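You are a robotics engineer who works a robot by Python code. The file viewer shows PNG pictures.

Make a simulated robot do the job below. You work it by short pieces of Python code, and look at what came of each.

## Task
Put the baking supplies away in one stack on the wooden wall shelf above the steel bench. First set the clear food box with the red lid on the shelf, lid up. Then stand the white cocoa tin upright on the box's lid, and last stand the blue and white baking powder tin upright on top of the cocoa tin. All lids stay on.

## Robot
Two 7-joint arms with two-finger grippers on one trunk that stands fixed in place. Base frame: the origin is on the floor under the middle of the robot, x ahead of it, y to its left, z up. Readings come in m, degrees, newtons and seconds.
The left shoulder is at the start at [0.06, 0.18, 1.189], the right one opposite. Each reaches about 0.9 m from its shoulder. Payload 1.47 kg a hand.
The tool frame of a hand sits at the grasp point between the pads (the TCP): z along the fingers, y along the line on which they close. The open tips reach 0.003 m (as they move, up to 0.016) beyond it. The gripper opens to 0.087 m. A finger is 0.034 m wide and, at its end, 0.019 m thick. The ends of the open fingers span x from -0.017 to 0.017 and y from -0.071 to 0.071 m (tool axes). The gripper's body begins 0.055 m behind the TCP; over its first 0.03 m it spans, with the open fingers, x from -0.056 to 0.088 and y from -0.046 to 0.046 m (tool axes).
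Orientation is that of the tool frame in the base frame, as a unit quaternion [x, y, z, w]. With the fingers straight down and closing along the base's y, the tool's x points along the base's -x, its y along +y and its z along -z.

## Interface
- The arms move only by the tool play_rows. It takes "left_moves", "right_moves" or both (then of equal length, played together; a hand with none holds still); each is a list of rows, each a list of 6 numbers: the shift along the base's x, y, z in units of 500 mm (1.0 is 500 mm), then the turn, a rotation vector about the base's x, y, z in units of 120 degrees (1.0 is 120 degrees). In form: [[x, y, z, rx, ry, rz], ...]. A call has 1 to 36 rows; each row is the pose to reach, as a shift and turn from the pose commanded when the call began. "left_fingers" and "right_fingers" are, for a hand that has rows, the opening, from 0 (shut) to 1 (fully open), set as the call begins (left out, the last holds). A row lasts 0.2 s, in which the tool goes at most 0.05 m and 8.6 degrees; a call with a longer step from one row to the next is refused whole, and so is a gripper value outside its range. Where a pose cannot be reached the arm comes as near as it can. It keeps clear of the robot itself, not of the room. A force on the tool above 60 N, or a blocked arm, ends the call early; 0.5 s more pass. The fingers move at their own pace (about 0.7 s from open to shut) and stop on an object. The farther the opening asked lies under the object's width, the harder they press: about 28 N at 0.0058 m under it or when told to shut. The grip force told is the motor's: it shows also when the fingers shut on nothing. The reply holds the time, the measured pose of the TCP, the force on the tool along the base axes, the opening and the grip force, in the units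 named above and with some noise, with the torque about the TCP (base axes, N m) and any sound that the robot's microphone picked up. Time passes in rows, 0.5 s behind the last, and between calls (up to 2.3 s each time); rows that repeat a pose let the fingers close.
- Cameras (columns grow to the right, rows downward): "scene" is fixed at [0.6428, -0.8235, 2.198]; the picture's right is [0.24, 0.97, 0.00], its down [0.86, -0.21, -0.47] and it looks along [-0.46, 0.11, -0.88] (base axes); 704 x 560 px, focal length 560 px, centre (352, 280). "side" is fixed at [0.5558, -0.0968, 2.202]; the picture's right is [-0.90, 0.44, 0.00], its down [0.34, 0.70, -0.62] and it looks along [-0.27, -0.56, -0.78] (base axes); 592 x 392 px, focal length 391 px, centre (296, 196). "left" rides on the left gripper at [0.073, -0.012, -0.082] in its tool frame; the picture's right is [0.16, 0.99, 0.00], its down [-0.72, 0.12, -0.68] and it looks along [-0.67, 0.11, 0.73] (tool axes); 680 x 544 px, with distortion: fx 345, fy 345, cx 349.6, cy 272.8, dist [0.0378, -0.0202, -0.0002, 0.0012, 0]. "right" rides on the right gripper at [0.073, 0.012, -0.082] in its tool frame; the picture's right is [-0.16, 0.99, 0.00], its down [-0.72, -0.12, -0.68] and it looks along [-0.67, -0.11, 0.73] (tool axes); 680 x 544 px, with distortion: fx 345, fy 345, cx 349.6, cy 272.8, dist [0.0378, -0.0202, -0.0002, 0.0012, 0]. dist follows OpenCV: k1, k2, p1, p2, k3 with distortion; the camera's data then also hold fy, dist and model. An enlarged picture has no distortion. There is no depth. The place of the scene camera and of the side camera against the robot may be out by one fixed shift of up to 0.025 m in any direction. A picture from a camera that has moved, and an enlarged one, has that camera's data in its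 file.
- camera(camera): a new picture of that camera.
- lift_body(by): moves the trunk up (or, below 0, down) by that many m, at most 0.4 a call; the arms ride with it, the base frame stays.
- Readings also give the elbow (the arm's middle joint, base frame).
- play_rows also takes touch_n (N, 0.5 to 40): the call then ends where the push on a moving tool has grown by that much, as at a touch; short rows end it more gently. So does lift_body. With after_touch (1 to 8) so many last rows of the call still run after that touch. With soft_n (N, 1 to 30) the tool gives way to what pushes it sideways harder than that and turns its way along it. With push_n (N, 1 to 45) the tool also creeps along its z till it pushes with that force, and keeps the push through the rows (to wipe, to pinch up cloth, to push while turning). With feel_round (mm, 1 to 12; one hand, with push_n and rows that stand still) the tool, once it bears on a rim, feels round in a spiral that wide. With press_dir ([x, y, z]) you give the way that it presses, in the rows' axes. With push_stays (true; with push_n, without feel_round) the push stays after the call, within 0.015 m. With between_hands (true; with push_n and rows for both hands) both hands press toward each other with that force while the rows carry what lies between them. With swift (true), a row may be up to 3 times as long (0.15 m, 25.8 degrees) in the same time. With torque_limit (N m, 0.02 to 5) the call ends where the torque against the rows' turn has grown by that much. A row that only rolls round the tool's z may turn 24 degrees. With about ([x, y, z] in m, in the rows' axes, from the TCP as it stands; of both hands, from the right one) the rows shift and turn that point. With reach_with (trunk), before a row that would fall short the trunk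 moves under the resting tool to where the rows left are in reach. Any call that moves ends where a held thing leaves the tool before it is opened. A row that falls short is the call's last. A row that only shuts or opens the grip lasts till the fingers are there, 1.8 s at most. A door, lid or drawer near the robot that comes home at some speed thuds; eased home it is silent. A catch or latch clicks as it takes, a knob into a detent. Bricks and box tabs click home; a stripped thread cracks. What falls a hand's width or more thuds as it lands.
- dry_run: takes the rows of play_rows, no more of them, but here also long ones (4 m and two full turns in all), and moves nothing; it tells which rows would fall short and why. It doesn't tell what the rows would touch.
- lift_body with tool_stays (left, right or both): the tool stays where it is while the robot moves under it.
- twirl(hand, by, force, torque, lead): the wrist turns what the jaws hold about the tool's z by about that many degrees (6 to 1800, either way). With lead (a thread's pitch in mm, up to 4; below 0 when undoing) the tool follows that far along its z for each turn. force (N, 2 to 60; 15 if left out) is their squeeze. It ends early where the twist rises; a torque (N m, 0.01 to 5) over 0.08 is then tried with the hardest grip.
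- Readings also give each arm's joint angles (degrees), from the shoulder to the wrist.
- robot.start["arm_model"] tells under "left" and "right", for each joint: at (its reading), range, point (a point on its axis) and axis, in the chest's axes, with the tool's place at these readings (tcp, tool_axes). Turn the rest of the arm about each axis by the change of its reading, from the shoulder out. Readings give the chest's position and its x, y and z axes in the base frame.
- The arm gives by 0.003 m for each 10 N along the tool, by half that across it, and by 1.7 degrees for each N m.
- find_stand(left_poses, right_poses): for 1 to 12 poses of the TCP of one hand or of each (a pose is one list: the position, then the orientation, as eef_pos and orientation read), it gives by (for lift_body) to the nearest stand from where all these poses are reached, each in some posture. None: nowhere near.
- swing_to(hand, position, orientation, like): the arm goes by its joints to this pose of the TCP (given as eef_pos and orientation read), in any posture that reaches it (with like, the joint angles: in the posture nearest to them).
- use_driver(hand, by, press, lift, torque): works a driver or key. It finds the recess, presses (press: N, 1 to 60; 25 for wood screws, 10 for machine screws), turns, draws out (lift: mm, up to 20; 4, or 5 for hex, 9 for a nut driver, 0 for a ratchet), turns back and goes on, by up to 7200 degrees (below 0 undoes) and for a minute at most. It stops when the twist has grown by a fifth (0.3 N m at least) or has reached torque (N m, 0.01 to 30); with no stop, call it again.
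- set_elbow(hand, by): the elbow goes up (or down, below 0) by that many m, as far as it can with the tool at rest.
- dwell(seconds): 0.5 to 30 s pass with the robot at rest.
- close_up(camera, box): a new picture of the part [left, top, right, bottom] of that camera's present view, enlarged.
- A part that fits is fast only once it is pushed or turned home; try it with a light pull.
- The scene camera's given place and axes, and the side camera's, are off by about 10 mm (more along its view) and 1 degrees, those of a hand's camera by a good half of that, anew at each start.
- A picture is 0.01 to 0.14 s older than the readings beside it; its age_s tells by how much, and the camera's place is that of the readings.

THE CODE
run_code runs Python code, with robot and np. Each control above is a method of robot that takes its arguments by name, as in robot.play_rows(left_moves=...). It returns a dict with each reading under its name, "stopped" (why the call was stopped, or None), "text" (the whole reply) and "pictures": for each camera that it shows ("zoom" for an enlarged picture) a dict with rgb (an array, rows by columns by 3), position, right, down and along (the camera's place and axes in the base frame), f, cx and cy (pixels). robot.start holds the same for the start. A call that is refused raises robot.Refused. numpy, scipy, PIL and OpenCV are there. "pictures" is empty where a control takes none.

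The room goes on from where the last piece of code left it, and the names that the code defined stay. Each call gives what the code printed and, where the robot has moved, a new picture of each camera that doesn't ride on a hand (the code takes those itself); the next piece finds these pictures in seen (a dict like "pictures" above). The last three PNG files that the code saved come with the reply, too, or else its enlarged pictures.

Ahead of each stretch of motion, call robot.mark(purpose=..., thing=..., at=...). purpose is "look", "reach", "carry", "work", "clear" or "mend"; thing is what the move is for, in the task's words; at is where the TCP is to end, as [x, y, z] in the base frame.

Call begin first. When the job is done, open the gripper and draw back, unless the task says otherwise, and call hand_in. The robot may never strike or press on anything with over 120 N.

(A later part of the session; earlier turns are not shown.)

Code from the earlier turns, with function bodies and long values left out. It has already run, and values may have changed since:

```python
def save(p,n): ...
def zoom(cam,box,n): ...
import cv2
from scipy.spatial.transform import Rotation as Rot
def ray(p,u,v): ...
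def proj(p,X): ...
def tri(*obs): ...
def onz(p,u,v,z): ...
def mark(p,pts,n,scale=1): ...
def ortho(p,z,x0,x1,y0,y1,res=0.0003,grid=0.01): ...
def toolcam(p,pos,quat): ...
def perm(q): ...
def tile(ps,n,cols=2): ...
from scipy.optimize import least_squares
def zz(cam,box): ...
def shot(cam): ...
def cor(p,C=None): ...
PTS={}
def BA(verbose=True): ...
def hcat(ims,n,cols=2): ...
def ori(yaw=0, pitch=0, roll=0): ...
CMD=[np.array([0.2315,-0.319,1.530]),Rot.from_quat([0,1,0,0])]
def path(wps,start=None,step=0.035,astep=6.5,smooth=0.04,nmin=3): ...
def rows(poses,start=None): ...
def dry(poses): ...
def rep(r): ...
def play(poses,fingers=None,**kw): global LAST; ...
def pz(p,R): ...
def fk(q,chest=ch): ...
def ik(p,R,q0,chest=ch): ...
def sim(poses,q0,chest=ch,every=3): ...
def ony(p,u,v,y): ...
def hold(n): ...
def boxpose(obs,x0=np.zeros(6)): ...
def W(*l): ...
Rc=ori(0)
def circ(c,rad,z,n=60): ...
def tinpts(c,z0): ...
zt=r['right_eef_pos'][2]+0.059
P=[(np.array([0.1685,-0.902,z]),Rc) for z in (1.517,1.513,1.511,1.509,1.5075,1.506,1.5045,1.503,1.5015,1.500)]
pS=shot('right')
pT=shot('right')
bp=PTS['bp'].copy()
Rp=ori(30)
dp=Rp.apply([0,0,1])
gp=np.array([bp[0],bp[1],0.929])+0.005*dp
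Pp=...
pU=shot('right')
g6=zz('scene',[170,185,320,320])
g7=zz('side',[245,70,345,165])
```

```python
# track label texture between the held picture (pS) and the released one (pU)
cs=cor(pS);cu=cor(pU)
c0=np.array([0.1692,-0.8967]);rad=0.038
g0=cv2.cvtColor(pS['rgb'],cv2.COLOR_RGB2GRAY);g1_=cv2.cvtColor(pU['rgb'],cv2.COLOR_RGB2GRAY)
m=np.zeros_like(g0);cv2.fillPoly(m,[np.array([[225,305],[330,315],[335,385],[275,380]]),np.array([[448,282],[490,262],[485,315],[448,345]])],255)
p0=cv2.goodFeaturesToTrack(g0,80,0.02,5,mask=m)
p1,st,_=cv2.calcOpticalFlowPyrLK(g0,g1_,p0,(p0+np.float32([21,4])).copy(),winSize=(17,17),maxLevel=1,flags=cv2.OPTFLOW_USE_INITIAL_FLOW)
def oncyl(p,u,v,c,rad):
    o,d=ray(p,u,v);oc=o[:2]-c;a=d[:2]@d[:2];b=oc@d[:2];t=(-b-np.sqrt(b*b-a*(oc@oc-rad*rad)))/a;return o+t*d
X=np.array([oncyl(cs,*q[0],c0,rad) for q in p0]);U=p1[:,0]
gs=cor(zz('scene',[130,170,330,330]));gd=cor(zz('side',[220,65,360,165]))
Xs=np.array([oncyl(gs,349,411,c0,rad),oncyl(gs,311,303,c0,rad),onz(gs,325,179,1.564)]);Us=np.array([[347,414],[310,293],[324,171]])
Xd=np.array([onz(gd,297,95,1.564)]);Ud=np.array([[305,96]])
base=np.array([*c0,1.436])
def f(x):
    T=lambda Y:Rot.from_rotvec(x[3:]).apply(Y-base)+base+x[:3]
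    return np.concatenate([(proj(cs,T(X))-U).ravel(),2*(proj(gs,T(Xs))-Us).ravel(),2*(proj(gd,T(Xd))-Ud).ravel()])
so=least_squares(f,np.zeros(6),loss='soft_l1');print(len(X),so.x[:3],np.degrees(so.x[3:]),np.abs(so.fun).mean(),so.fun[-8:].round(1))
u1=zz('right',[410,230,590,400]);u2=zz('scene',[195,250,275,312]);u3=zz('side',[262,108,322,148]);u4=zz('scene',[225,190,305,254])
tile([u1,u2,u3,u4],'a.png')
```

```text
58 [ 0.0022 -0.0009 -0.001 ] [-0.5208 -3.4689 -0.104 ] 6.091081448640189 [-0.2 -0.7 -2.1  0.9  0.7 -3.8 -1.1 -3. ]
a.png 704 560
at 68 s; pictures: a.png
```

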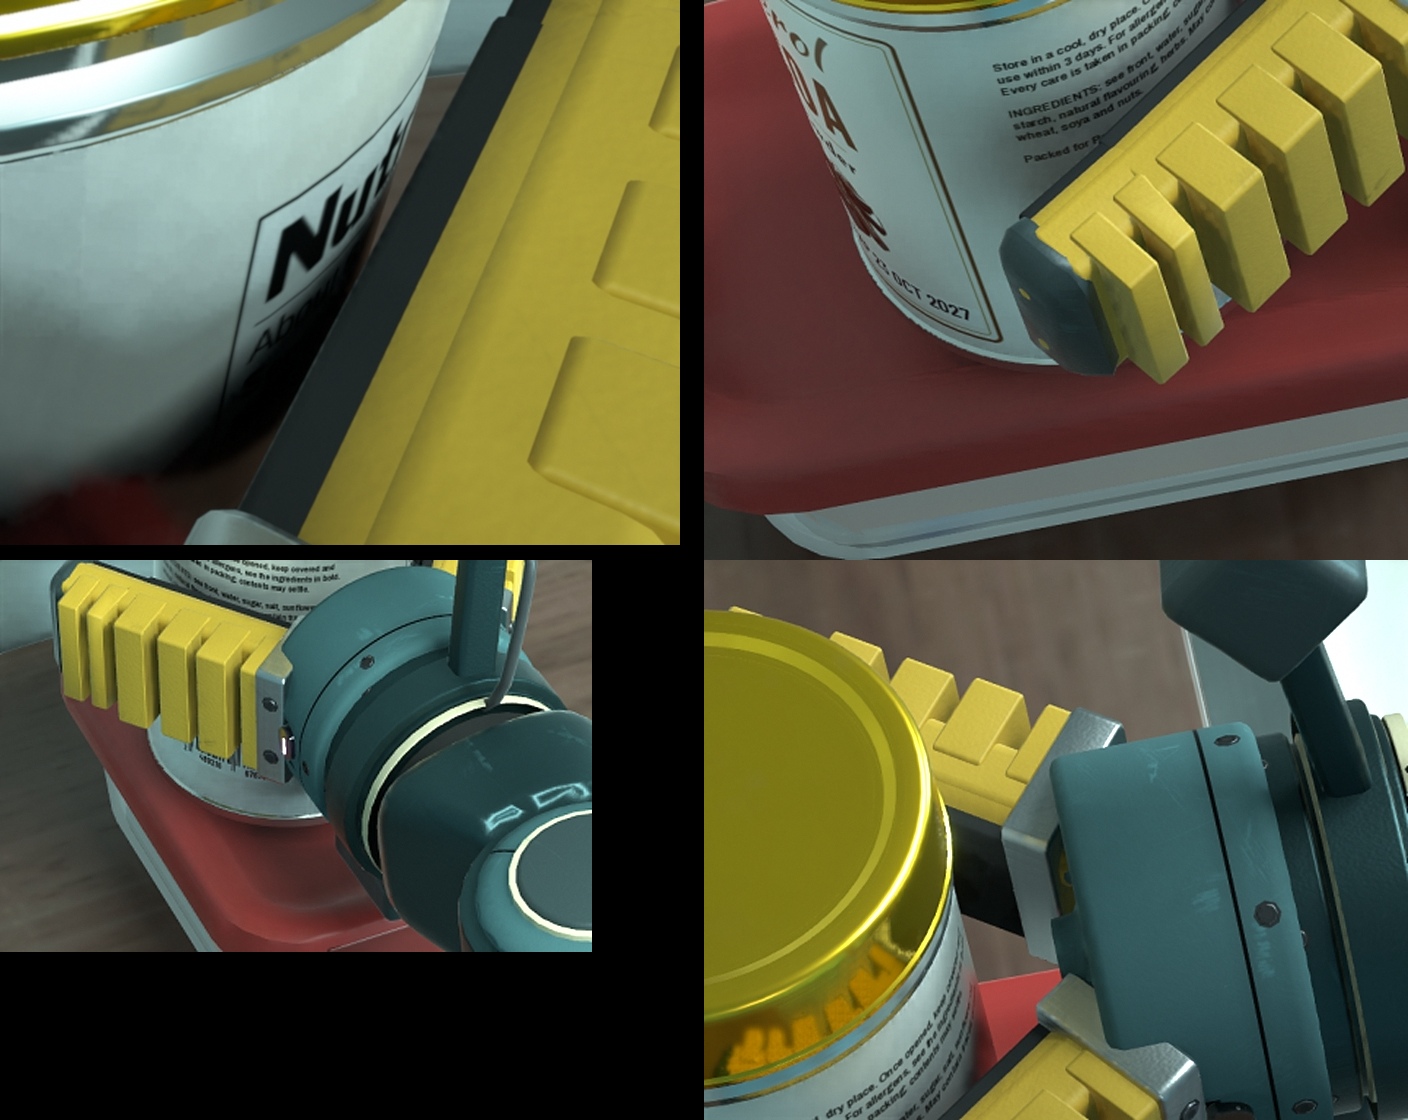

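```python
from scipy.ndimage import map_coordinates,gaussian_filter
def hp(g,s): 
    g=np.log(g.astype(float)+10);return gaussian_filter(g,s)-gaussian_filter(g,s*3+2)
man0=np.array([(452,287),(303,329),(318,343),(280,349),(328,383)],float);man1=np.array([(473,297),(327,333),(340,347),(302,351),(343,384)],float)
X=np.array([oncyl(cs,*q,c0,rad) for q in man0]);U=man1
so=least_squares(f,np.zeros(6));print('manual',so.x[:3],np.degrees(so.x[3:]),so.fun.round(1))
m=np.zeros_like(g0);cv2.fillPoly(m,[np.array([[215,300],[330,318],[335,383],[285,375]]),np.array([[446,283],[495,252],[480,300],[448,322]])],255)
vv,uu=np.nonzero(m);XX=np.array([oncyl(cs,u,v,c0,rad) for u,v in zip(uu,vv)]);ok=np.isfinite(XX).all(1);XX=XX[ok];uu=uu[ok];vv=vv[ok]
x=so.x
for sg in(2,1):
    A=hp(g0,sg);B=hp(g1_,sg)
    def g(x):
        T=lambda Y:Rot.from_rotvec(x[3:]).apply(Y-base)+base+x[:3]
        q=proj(cs,T(XX))
        return np.concatenate([10*(map_coordinates(B,[q[:,1],q[:,0]],order=1)-A[vv,uu]),2*(proj(gs,T(Xs))-Us).ravel(),2*(proj(gd,T(Xd))-Ud).ravel()])
    so=least_squares(g,x,diff_step=None,x_scale=[.001]*3+[.01]*3);x=so.x
    print(sg,x[:3],np.degrees(x[3:]),so.fun[:-8].std()/10,A[vv,uu].std(),so.fun[-8:].round(1))
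T=lambda Y:Rot.from_rotvec(x[3:]).apply(Y-base)+base+x[:3]
print('top',T(np.array([*c0,1.5645])),'at finger top',T(np.array([*c0,1.522])))
xTilt=x
mark(cor(u1),np.concatenate([T(circ(c0,0.038,1.5225,200))]),'a.png',1.3)
mark(cor(u2),np.concatenate([T(circ(c0,0.0385,1.436,100))]),'b.png',1.3)
mark(cor(u3),np.concatenate([T(circ(c0,0.0385,1.436,100))]),'c.png',1.6)
```

```text
manual [ 0.0021 -0.0011 -0.0015] [-0.5624 -3.3702  0.0287] [ 0.4  0.3  0.9 -0.   0.4 -0.2 -1.4  0.   0.5  1.3 -0.   0.2 -1.4  2.6
  1.  -2.1 -1.4 -1.9]
2 [ 0.0019 -0.0007 -0.0016] [-0.2485 -3.3632 -0.4468] 0.03673071306640406 0.1695837495214766 [-0.  -0.4 -3.9  2.6 -0.9 -1.8 -1.5 -2.2]
1 [ 0.0017 -0.0007 -0.0017] [-0.217  -3.2268 -0.5701] 0.039422132670795085 0.18672965135474595 [-0.2 -1.3 -4.2  2.8 -0.9 -1.5 -1.6 -2.1]
top [ 0.1636 -0.8969  1.5626] at finger top [ 0.166  -0.8971  1.5202]
at 68 s; pictures: a.png, b.png, c.png
```

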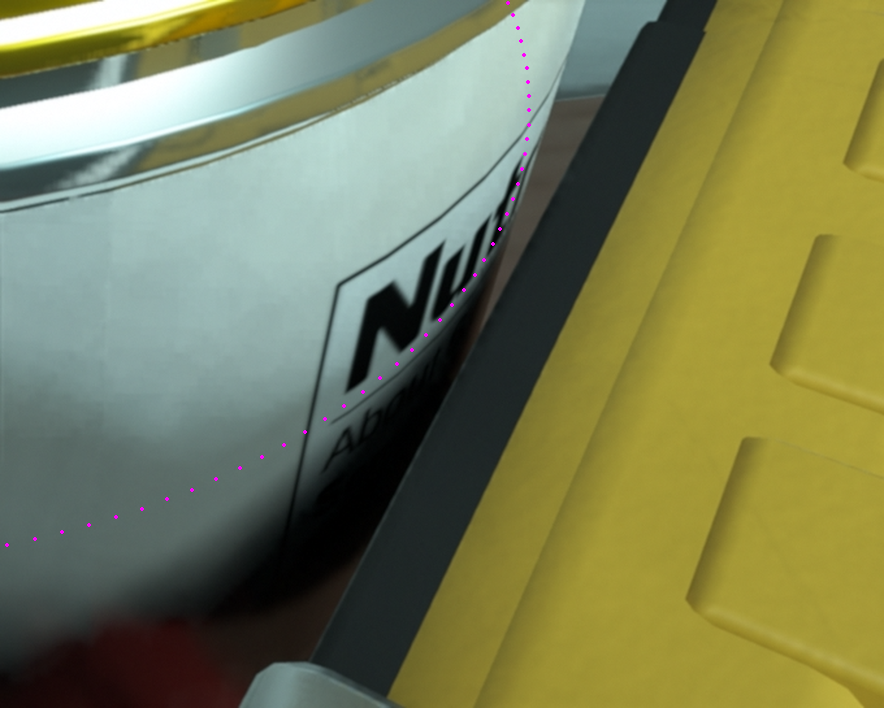

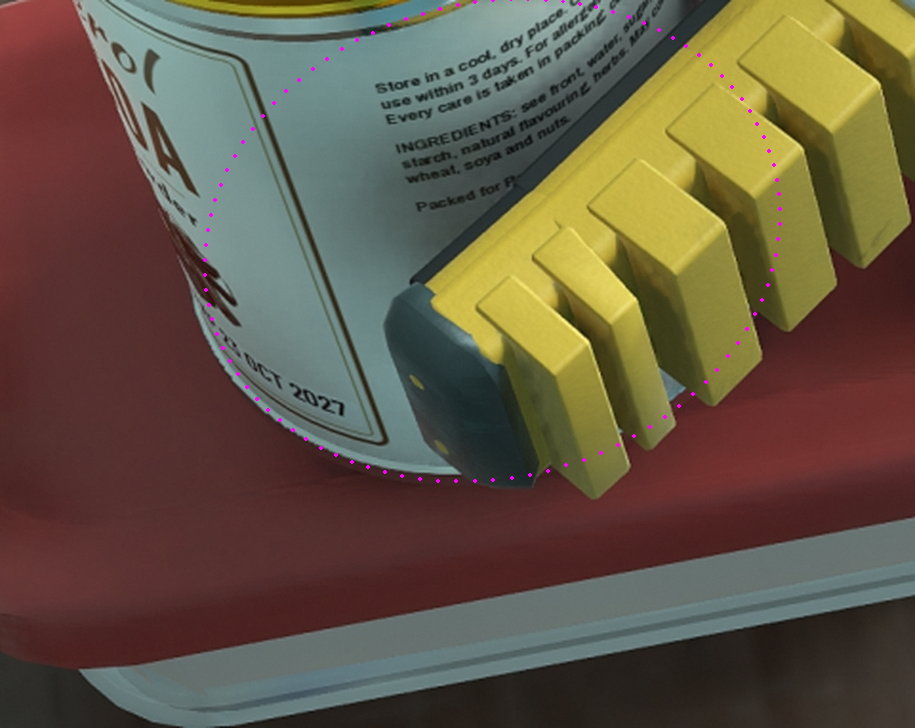

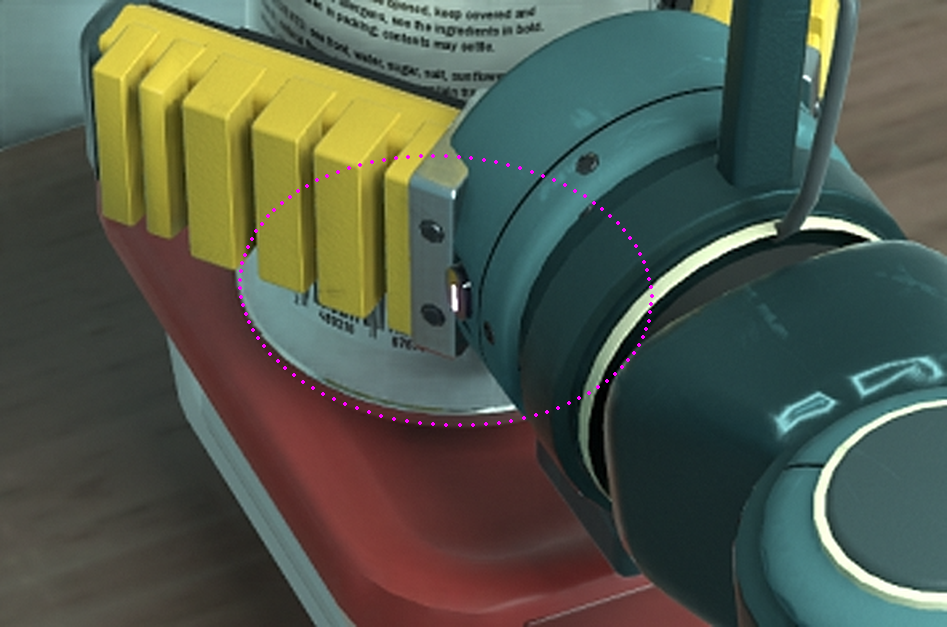

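```python
robot.mark(purpose='reach',thing='blue and white baking powder tin',at=[float(v) for v in gp])
r=play(Pp);rV=r
pV=shot('right');mark(cor(pV),tinpts(bp,0.858),'a.png',1.6)
g6=zz('scene',[170,185,320,320]);g7=zz('side',[245,70,345,165]);tile([g6,g7],'b.png')
g8=zz('side',[215,310,335,390]);mark(cor(g8),tinpts(bp,0.858),'c.png',1.5)
```

```text
stopped None | t 73.8 pos [0.4343, -0.4632, 0.9273] cmd [ 0.4342 -0.4625  0.929 ] roterr [ 0.21 -0.12 -0.16]
F [-0.4, 0.8, 0.0] M [0.0, 0.02, -0.01] open 0.0871 grip 0.0 q [5.5, 77.9, -31.6, 117.7, -132.1, 93.6, 21.0] elbow [0.4175, -0.245, 1.2549] chest [0.0299, 0.0001, 1.2295]
  > right joints allow a turn about the tool's z of: [180.0, -220.0]
b.png 704 560
at 74 s; pictures: scene, side, a.png, b.png, c.png
```

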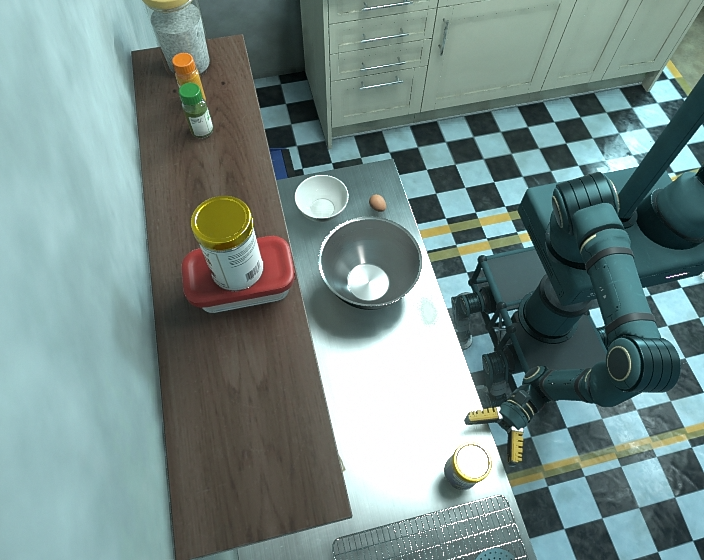

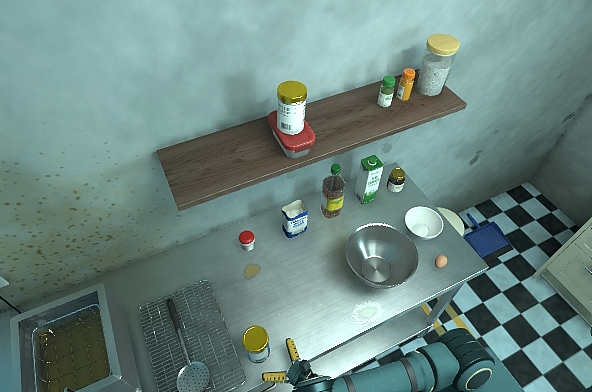

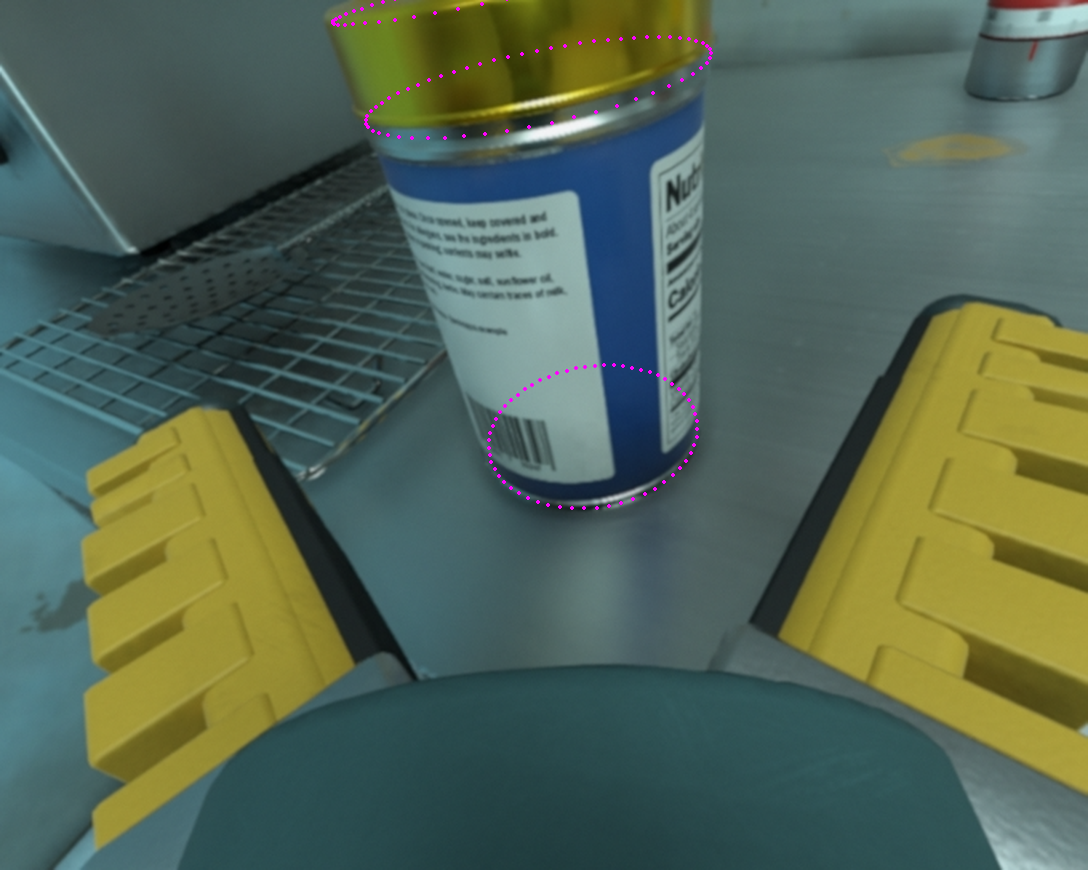

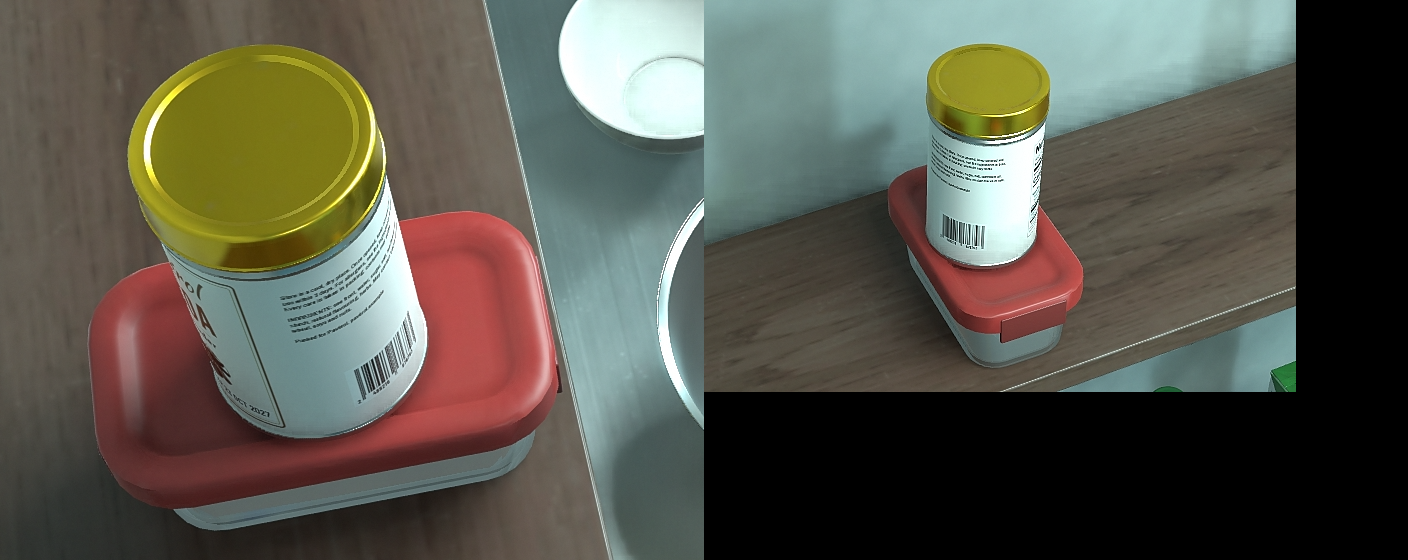

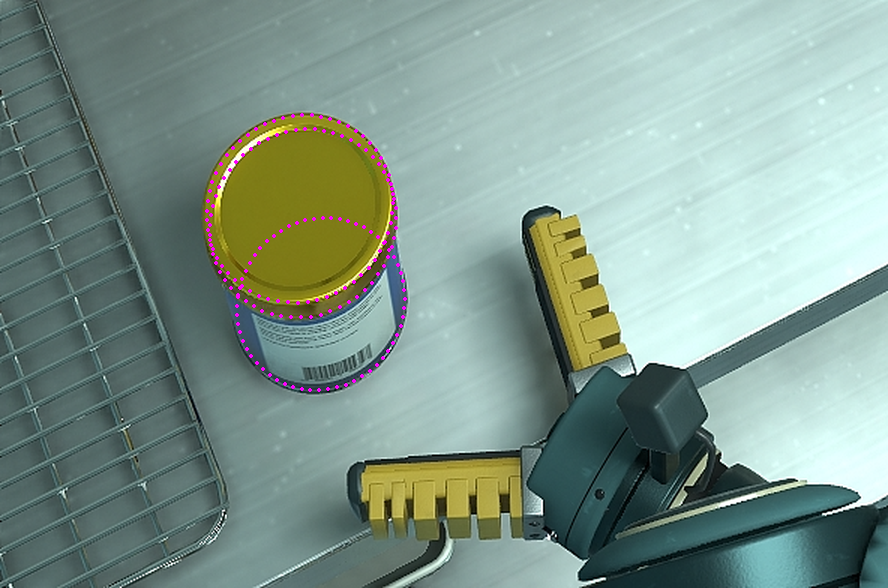

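```python
gCo6,gCo7=g6,g7
gp2=gp+np.array([0.0005,0.0005,0])
r=play(path([(gp2,Rp)],step=0.018))
pW=shot('right')
r=play(hold(1),fingers=0.0);rX=r
pX=shot('right');tile([pW,pX],'a.png')
g8=zz('side',[215,310,313,375]);g9=zz('scene',[410,415,527,508]);tile([g9,g8],'b.png')
hcat([ortho(cor(p),0.9865,0.415,0.535,-0.59,-0.47,res=0.00025) for p in(g9,g8)]+[ortho(cor(p),1.5625,0.11,0.23,-0.96,-0.84,res=0.00025) for p in(g6,g7)],'c.png')
```

```text
stopped None | t 75.6 pos [0.4751, -0.5308, 0.928] cmd [ 0.4747 -0.5313  0.929 ] roterr [ 0.32 -0.09 -0.27]
F [-0.5, -0.7, 0.5] M [0.01, 0.03, -0.01] open 0.0871 grip 0.1 q [9.4, 76.6, -36.6, 107.4, -137.9, 84.2, 17.2] elbow [0.4146, -0.2751, 1.2536] chest [0.0299, 0.0001, 1.2295]
  > right joints allow a turn about the tool's z of: [180.0, -220.0]
stopped None | t 77.2 pos [0.4752, -0.5303, 0.9282] cmd [ 0.4747 -0.5313  0.929 ] roterr [0.   0.   0.13]
F [0.4, -0.3, 0.3] M [-0.04, 0.01, -0.04] open 0.0771 grip 23.4 q [9.3, 76.6, -36.7, 107.6, -138.2, 84.3, 17.4] elbow [0.4145, -0.2733, 1.252] chest [0.0299, 0.0001, 1.2295]
  > right joints allow a turn about the tool's z of: [180.0, -220.0]
a.png 680 544
b.png 704 560
at 77 s; pictures: scene, side, a.png, b.png, c.png
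```

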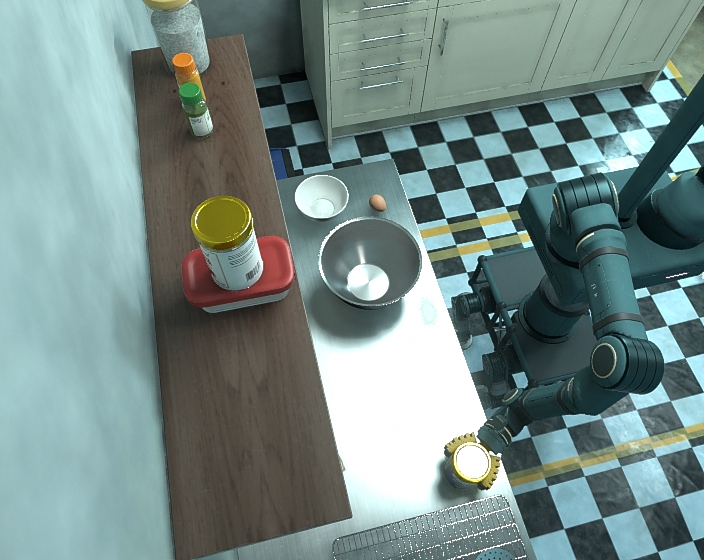

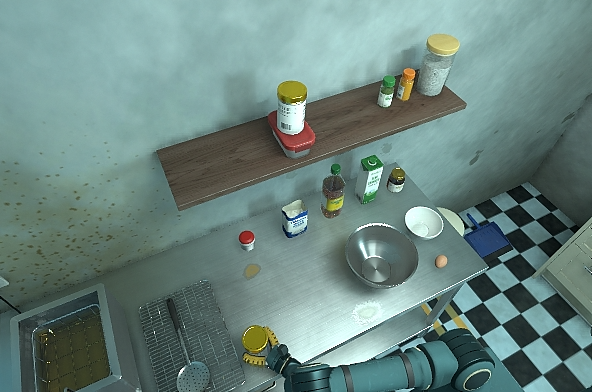

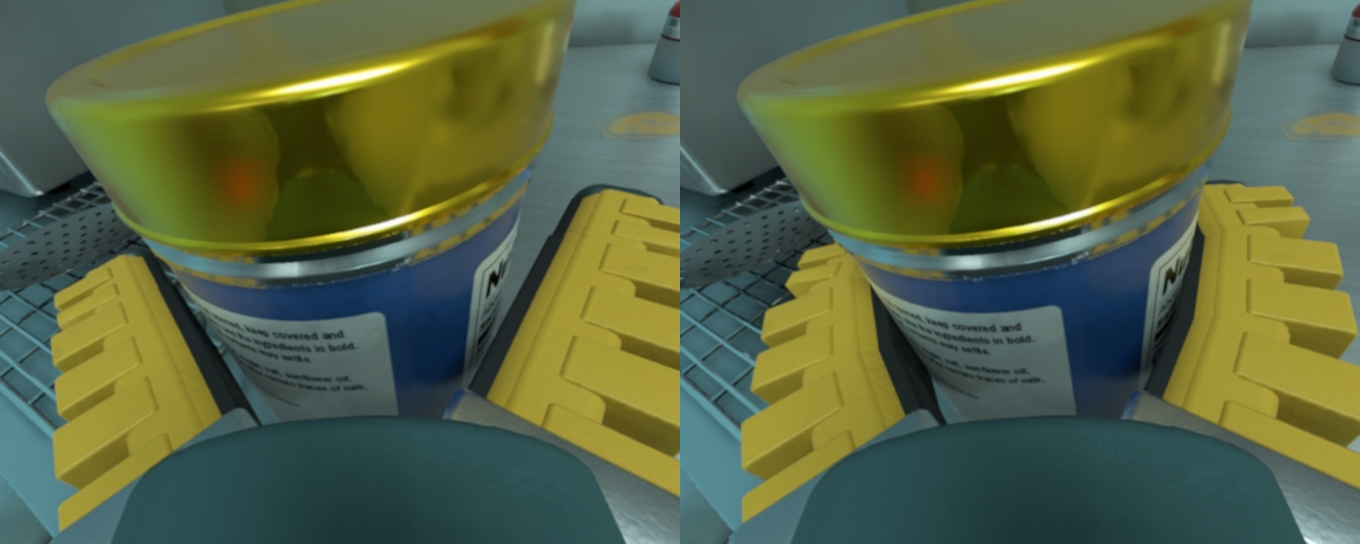

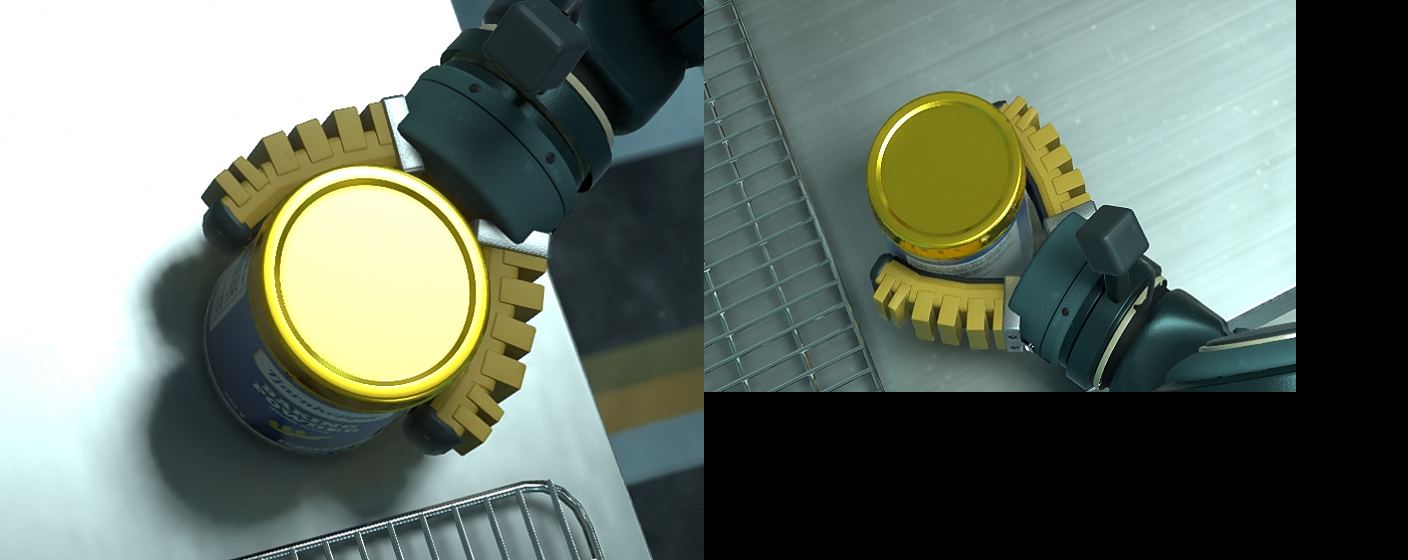

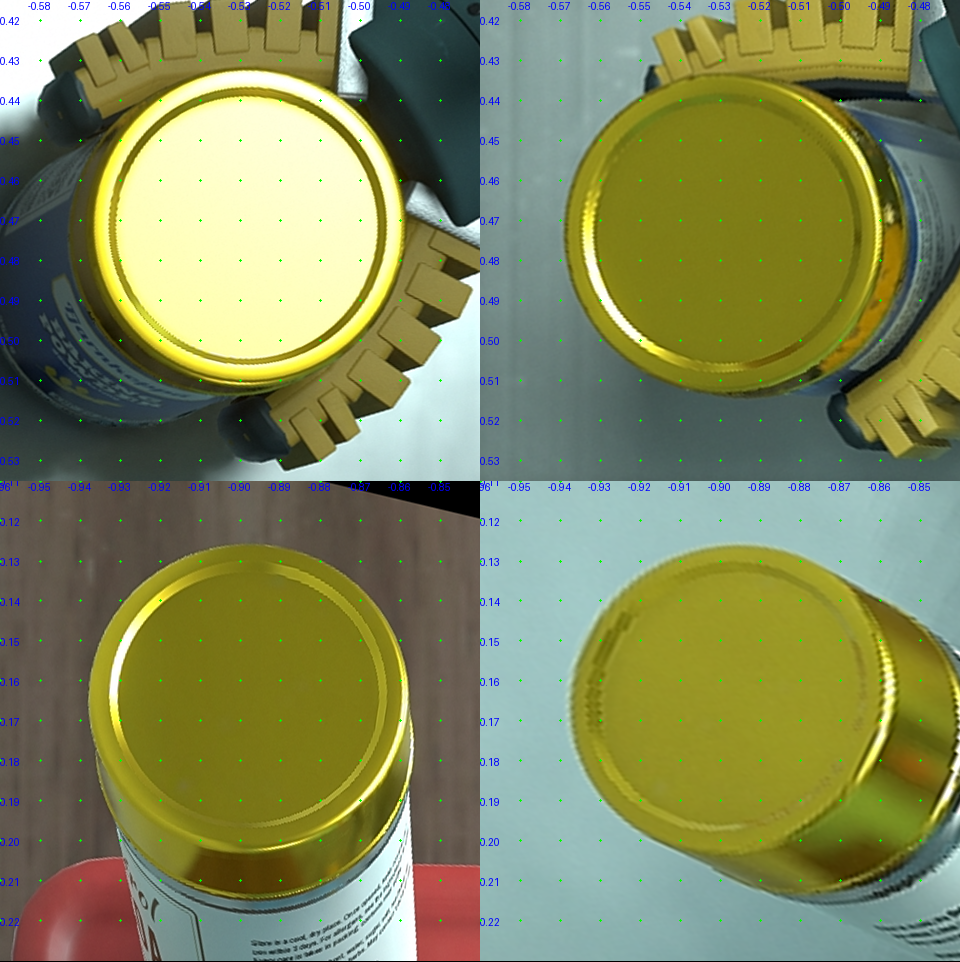

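```python
Rt=Rot.from_rotvec(np.radians([-0.1,-3.2,0]));ax=Rt.apply([0,0,1]);Rf=Rt*ori(8);df=Rf.apply([0,0,1])
top=np.array([0.1635,-0.8975,1.5635])
tf=top+0.0705*ax+0.003*df;print(tf)
robot.mark(purpose='carry',thing='blue and white baking powder tin',at=[float(v) for v in tf])
P=path([([0.465,-0.545,1.01],Rp),([0.28,-0.68,1.35],ori(18)),([0.18,-0.74,1.672],Rf),(tf+0.028*ax-0.02*df,Rf),(tf+0.012*ax,Rf)],step=0.032,smooth=0.03)
d=dry(P+[(tf,Rf)]);assert 'every row' in d['text']
for p,_ in P[14:]: print(p.round(3),end=' ')
r=play(P);rY=r
pY=shot('right');tile([pX,pY],'a.png')
g6=zz('scene',[130,100,330,320]);g7=zz('side',[230,35,350,165]);tile([g6,g7],'b.png')
zt=r['right_eef_pos'][2]+0.0585
print('expected top centre',top+ax*(zt-top[2])/ax[2])
hcat([ortho(cor(p),zt,0.10,0.22,-0.96,-0.84,res=0.00025) for p in(g6,g7)],'c.png')
```

```text
[ 0.16   -0.9003  1.6339]
right hand would fall short: row 16 (row 16: joint 5 at its end (1 is at the shoulder); short by 0.032 m and 1.0 degrees; another posture of the arm reaches the last pose; with reach_with the robot looks for a place from which the rows are in reach)
Traceback (most recent call last):
  File "code48", line 7, in <module>
    d=dry(P+[(tf,Rf)]);assert 'every row' in d['text']
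                              ^^^^^^^^^^^^^^^^^^^^^^^^
AssertionError
at 77 s; pictures: scene, side
```

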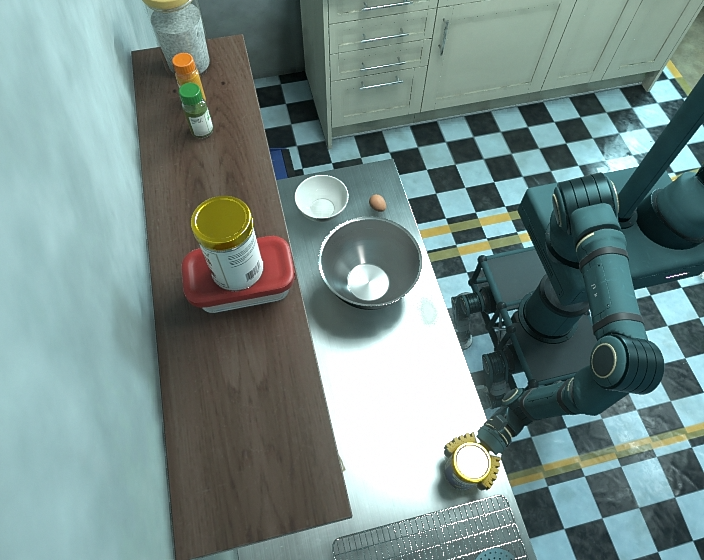

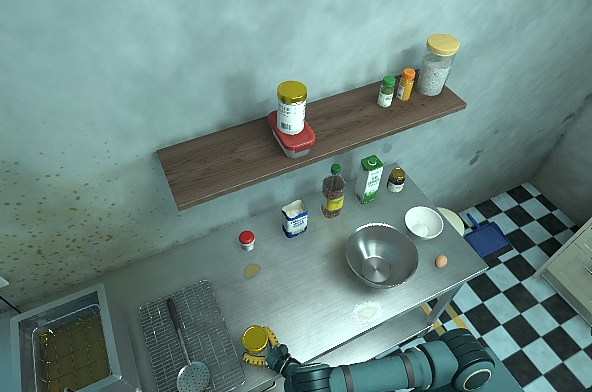

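```python
cands={}
for ym,yf in[(0,0),(0,5),(5,5),(-5,0)]:
    Rf=Rt*ori(yf);df=Rf.apply([0,0,1]);tf=top+0.0705*ax+0.003*df
    P=path([([0.46,-0.545,1.01],ori(27)),([0.27,-0.68,1.27],ori(ym)),([0.18,-0.74,1.672],Rf),(tf+0.028*ax-0.02*df,Rf),(tf+0.012*ax,Rf)],step=0.032,smooth=0.03)
    print(ym,yf,len(P));dry(P+[(tf,Rf)]);cands[ym,yf]=(P,Rf,df,tf)
```

```text
0 0 34
every row is in reach
0 5 34
every row is in reach
5 5 34
every row is in reach
-5 0 34
every row is in reach
at 77 s; pictures: scene, side
```

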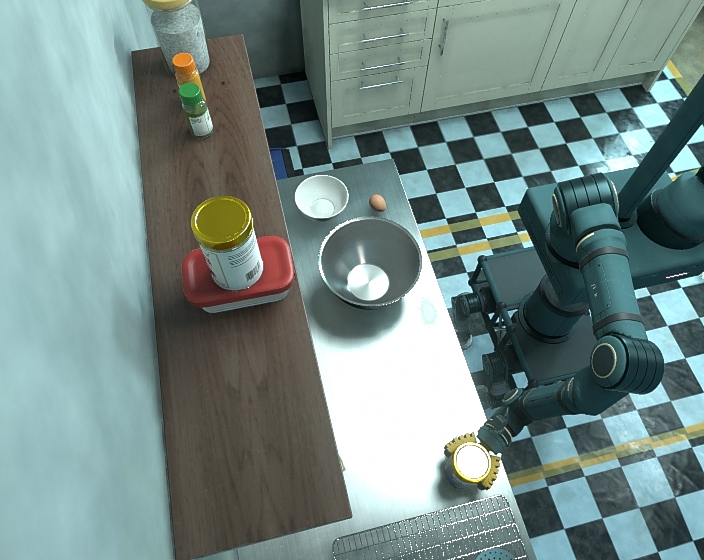

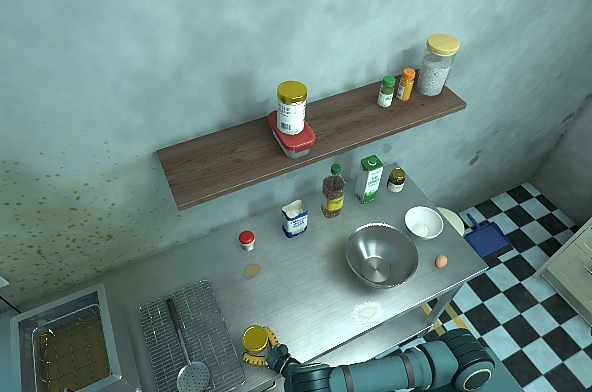

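```python
P,Rf,df,tf=cands[0,0]
robot.mark(purpose='carry',thing='blue and white baking powder tin',at=[float(v) for v in tf])
r=play(P);rY=r
pY=shot('right');tile([pX,pY],'a.png')
g6=zz('scene',[130,100,330,320]);g7=zz('side',[230,35,350,165]);tile([g6,g7],'b.png')
zt=r['right_eef_pos'][2]+0.0585
print('expected top centre',top+ax*(zt-top[2])/ax[2])
hcat([ortho(cor(p),zt,0.10,0.22,-0.96,-0.84,res=0.00025) for p in(g6,g7)],'c.png')
```

```text
stopped None | t 84.5 pos [0.1589, -0.9011, 1.6463] cmd [ 0.1589 -0.9004  1.6459] roterr [-0.07  0.05 -0.06]
F [0.2, 0.5, -3.7] M [-0.03, -0.01, 0.0] open 0.0771 grip 23.5 q [-65.3, -24.3, -94.8, 43.0, -102.5, 37.9, -126.6] elbow [0.0282, -0.4382, 1.4891] chest [0.0299, -0.0004, 1.2298]
  > right joints allow a turn about the tool's z of: [320.0, -40.0]
a.png 680 544
b.png 704 560
expected top centre [ 0.1556 -0.8973  1.7048]
at 85 s; pictures: scene, side, a.png, b.png, c.png
```

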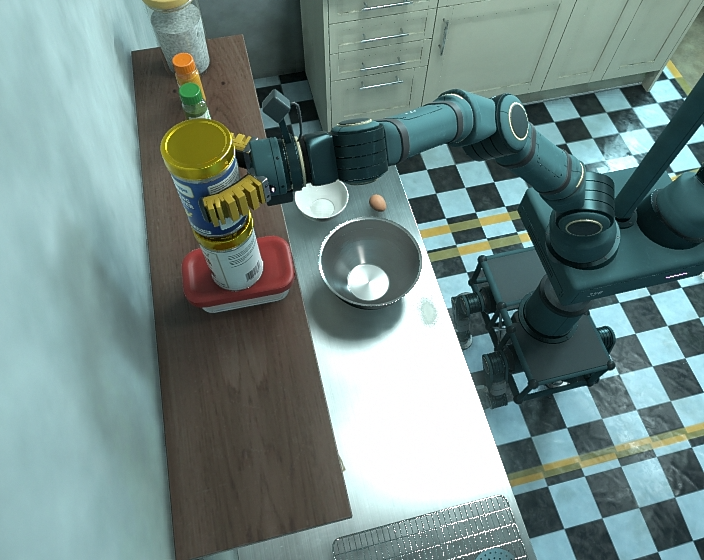

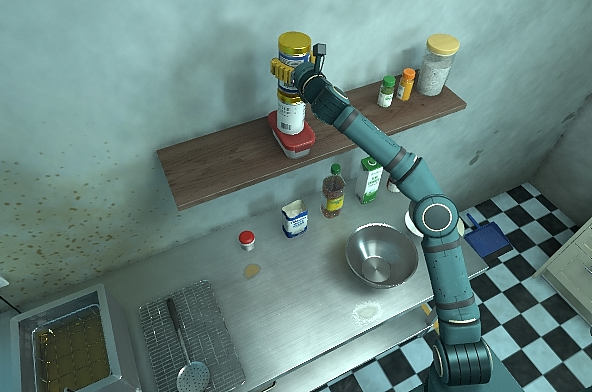

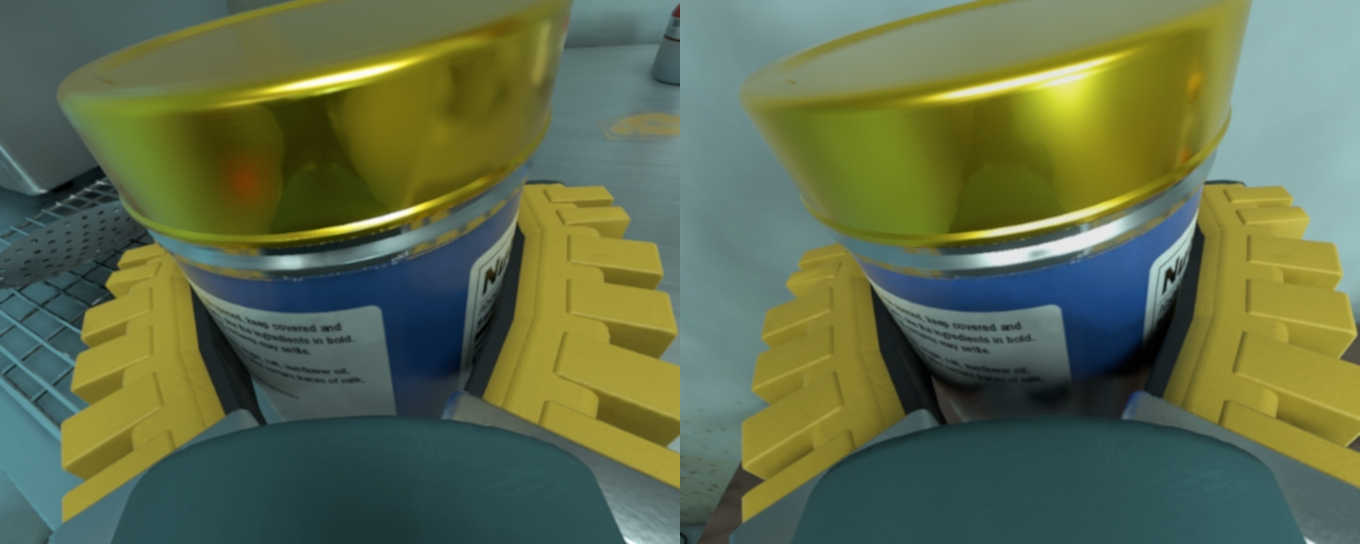

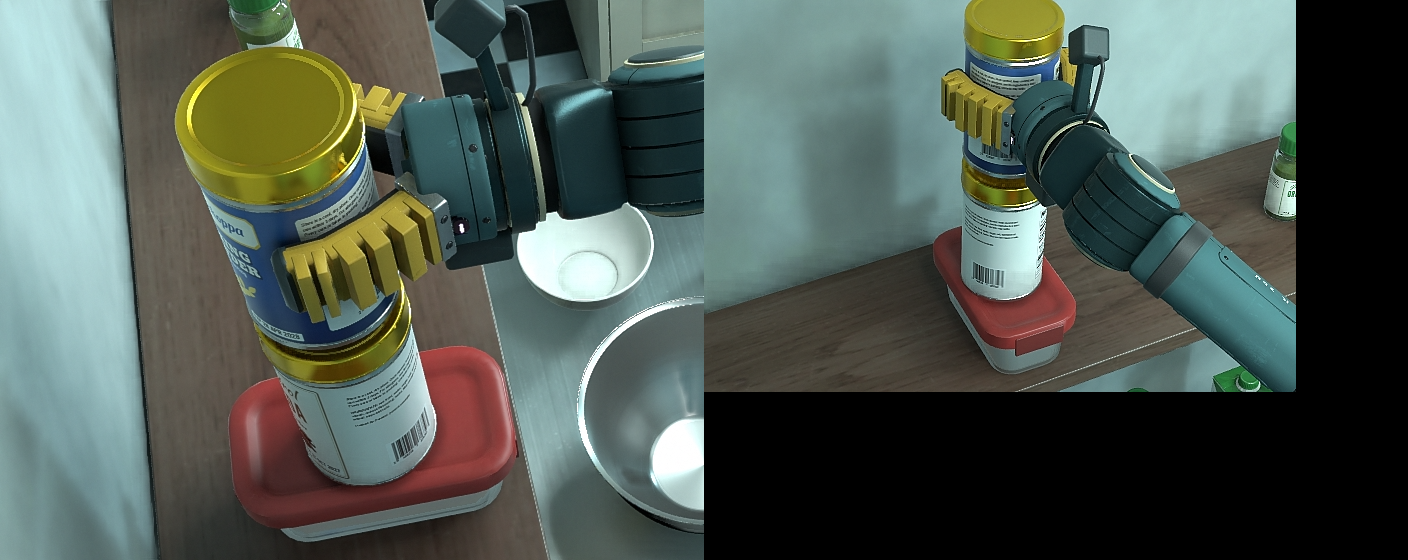

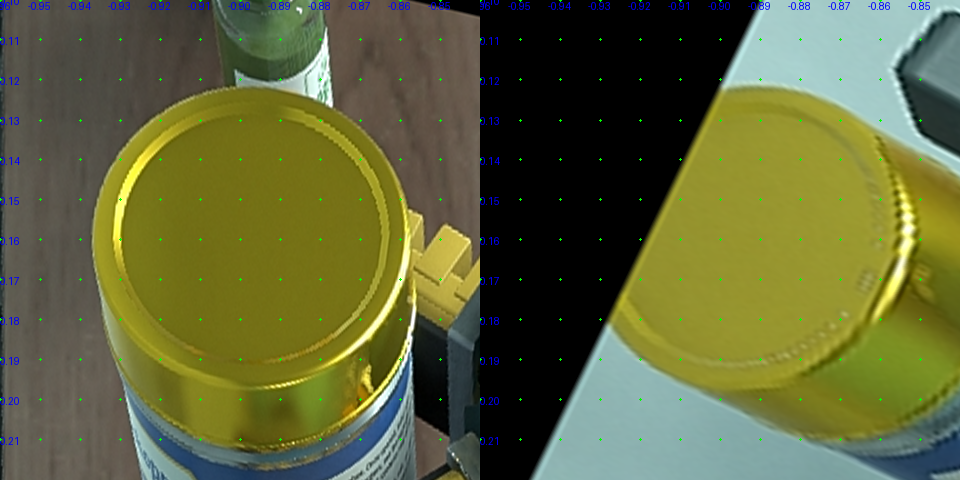

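```python
P=[(tf+h*ax,Rf) for h in (0.009,0.0065,0.0045,0.003,0.0015,0,-0.001,-0.002,-0.003,-0.004,-0.005)]
r=play(P,touch_n=3.5);rZ=r
pZ=shot('right');save(pZ,'a.png')
g6=zz('scene',[130,100,330,320]);g7=zz('side',[230,25,350,165]);tile([g6,g7],'b.png')
g8=zz('scene',[170,185,280,272]);g9=zz('side',[265,72,325,112]);tile([g8,g9],'c.png')
```

```text
stopped stopped in row 9 (right hand): the force on the tool changed by as much as was asked; the commanded pose now lies on the row's line, as far along as the tool got | t 86.8 pos [0.1589, -0.8987, 1.6336] cmd [ 0.1589 -0.8987  1.6336] roterr [0. 0. 0.]
F [-0.2, 0.1, -1.5] M [0.0, 0.0, -0.01] open 0.0771 grip 23.4 q [-61.4, -23.5, -94.6, 47.4, -103.6, 36.7, -121.5] elbow [0.0211, -0.432, 1.494] chest [0.0298, 0.0002, 1.2298]
  > right joints allow a turn about the tool's z of: [320.0, -50.0]
  > stopped in row 9 (right hand): the force on the tool changed by as much as was asked; the commanded pose now lies on the row's line, as far along as the tool got
b.png 704 560
c.png 704 560
at 87 s; pictures: scene, side, a.png, b.png, c.png
```

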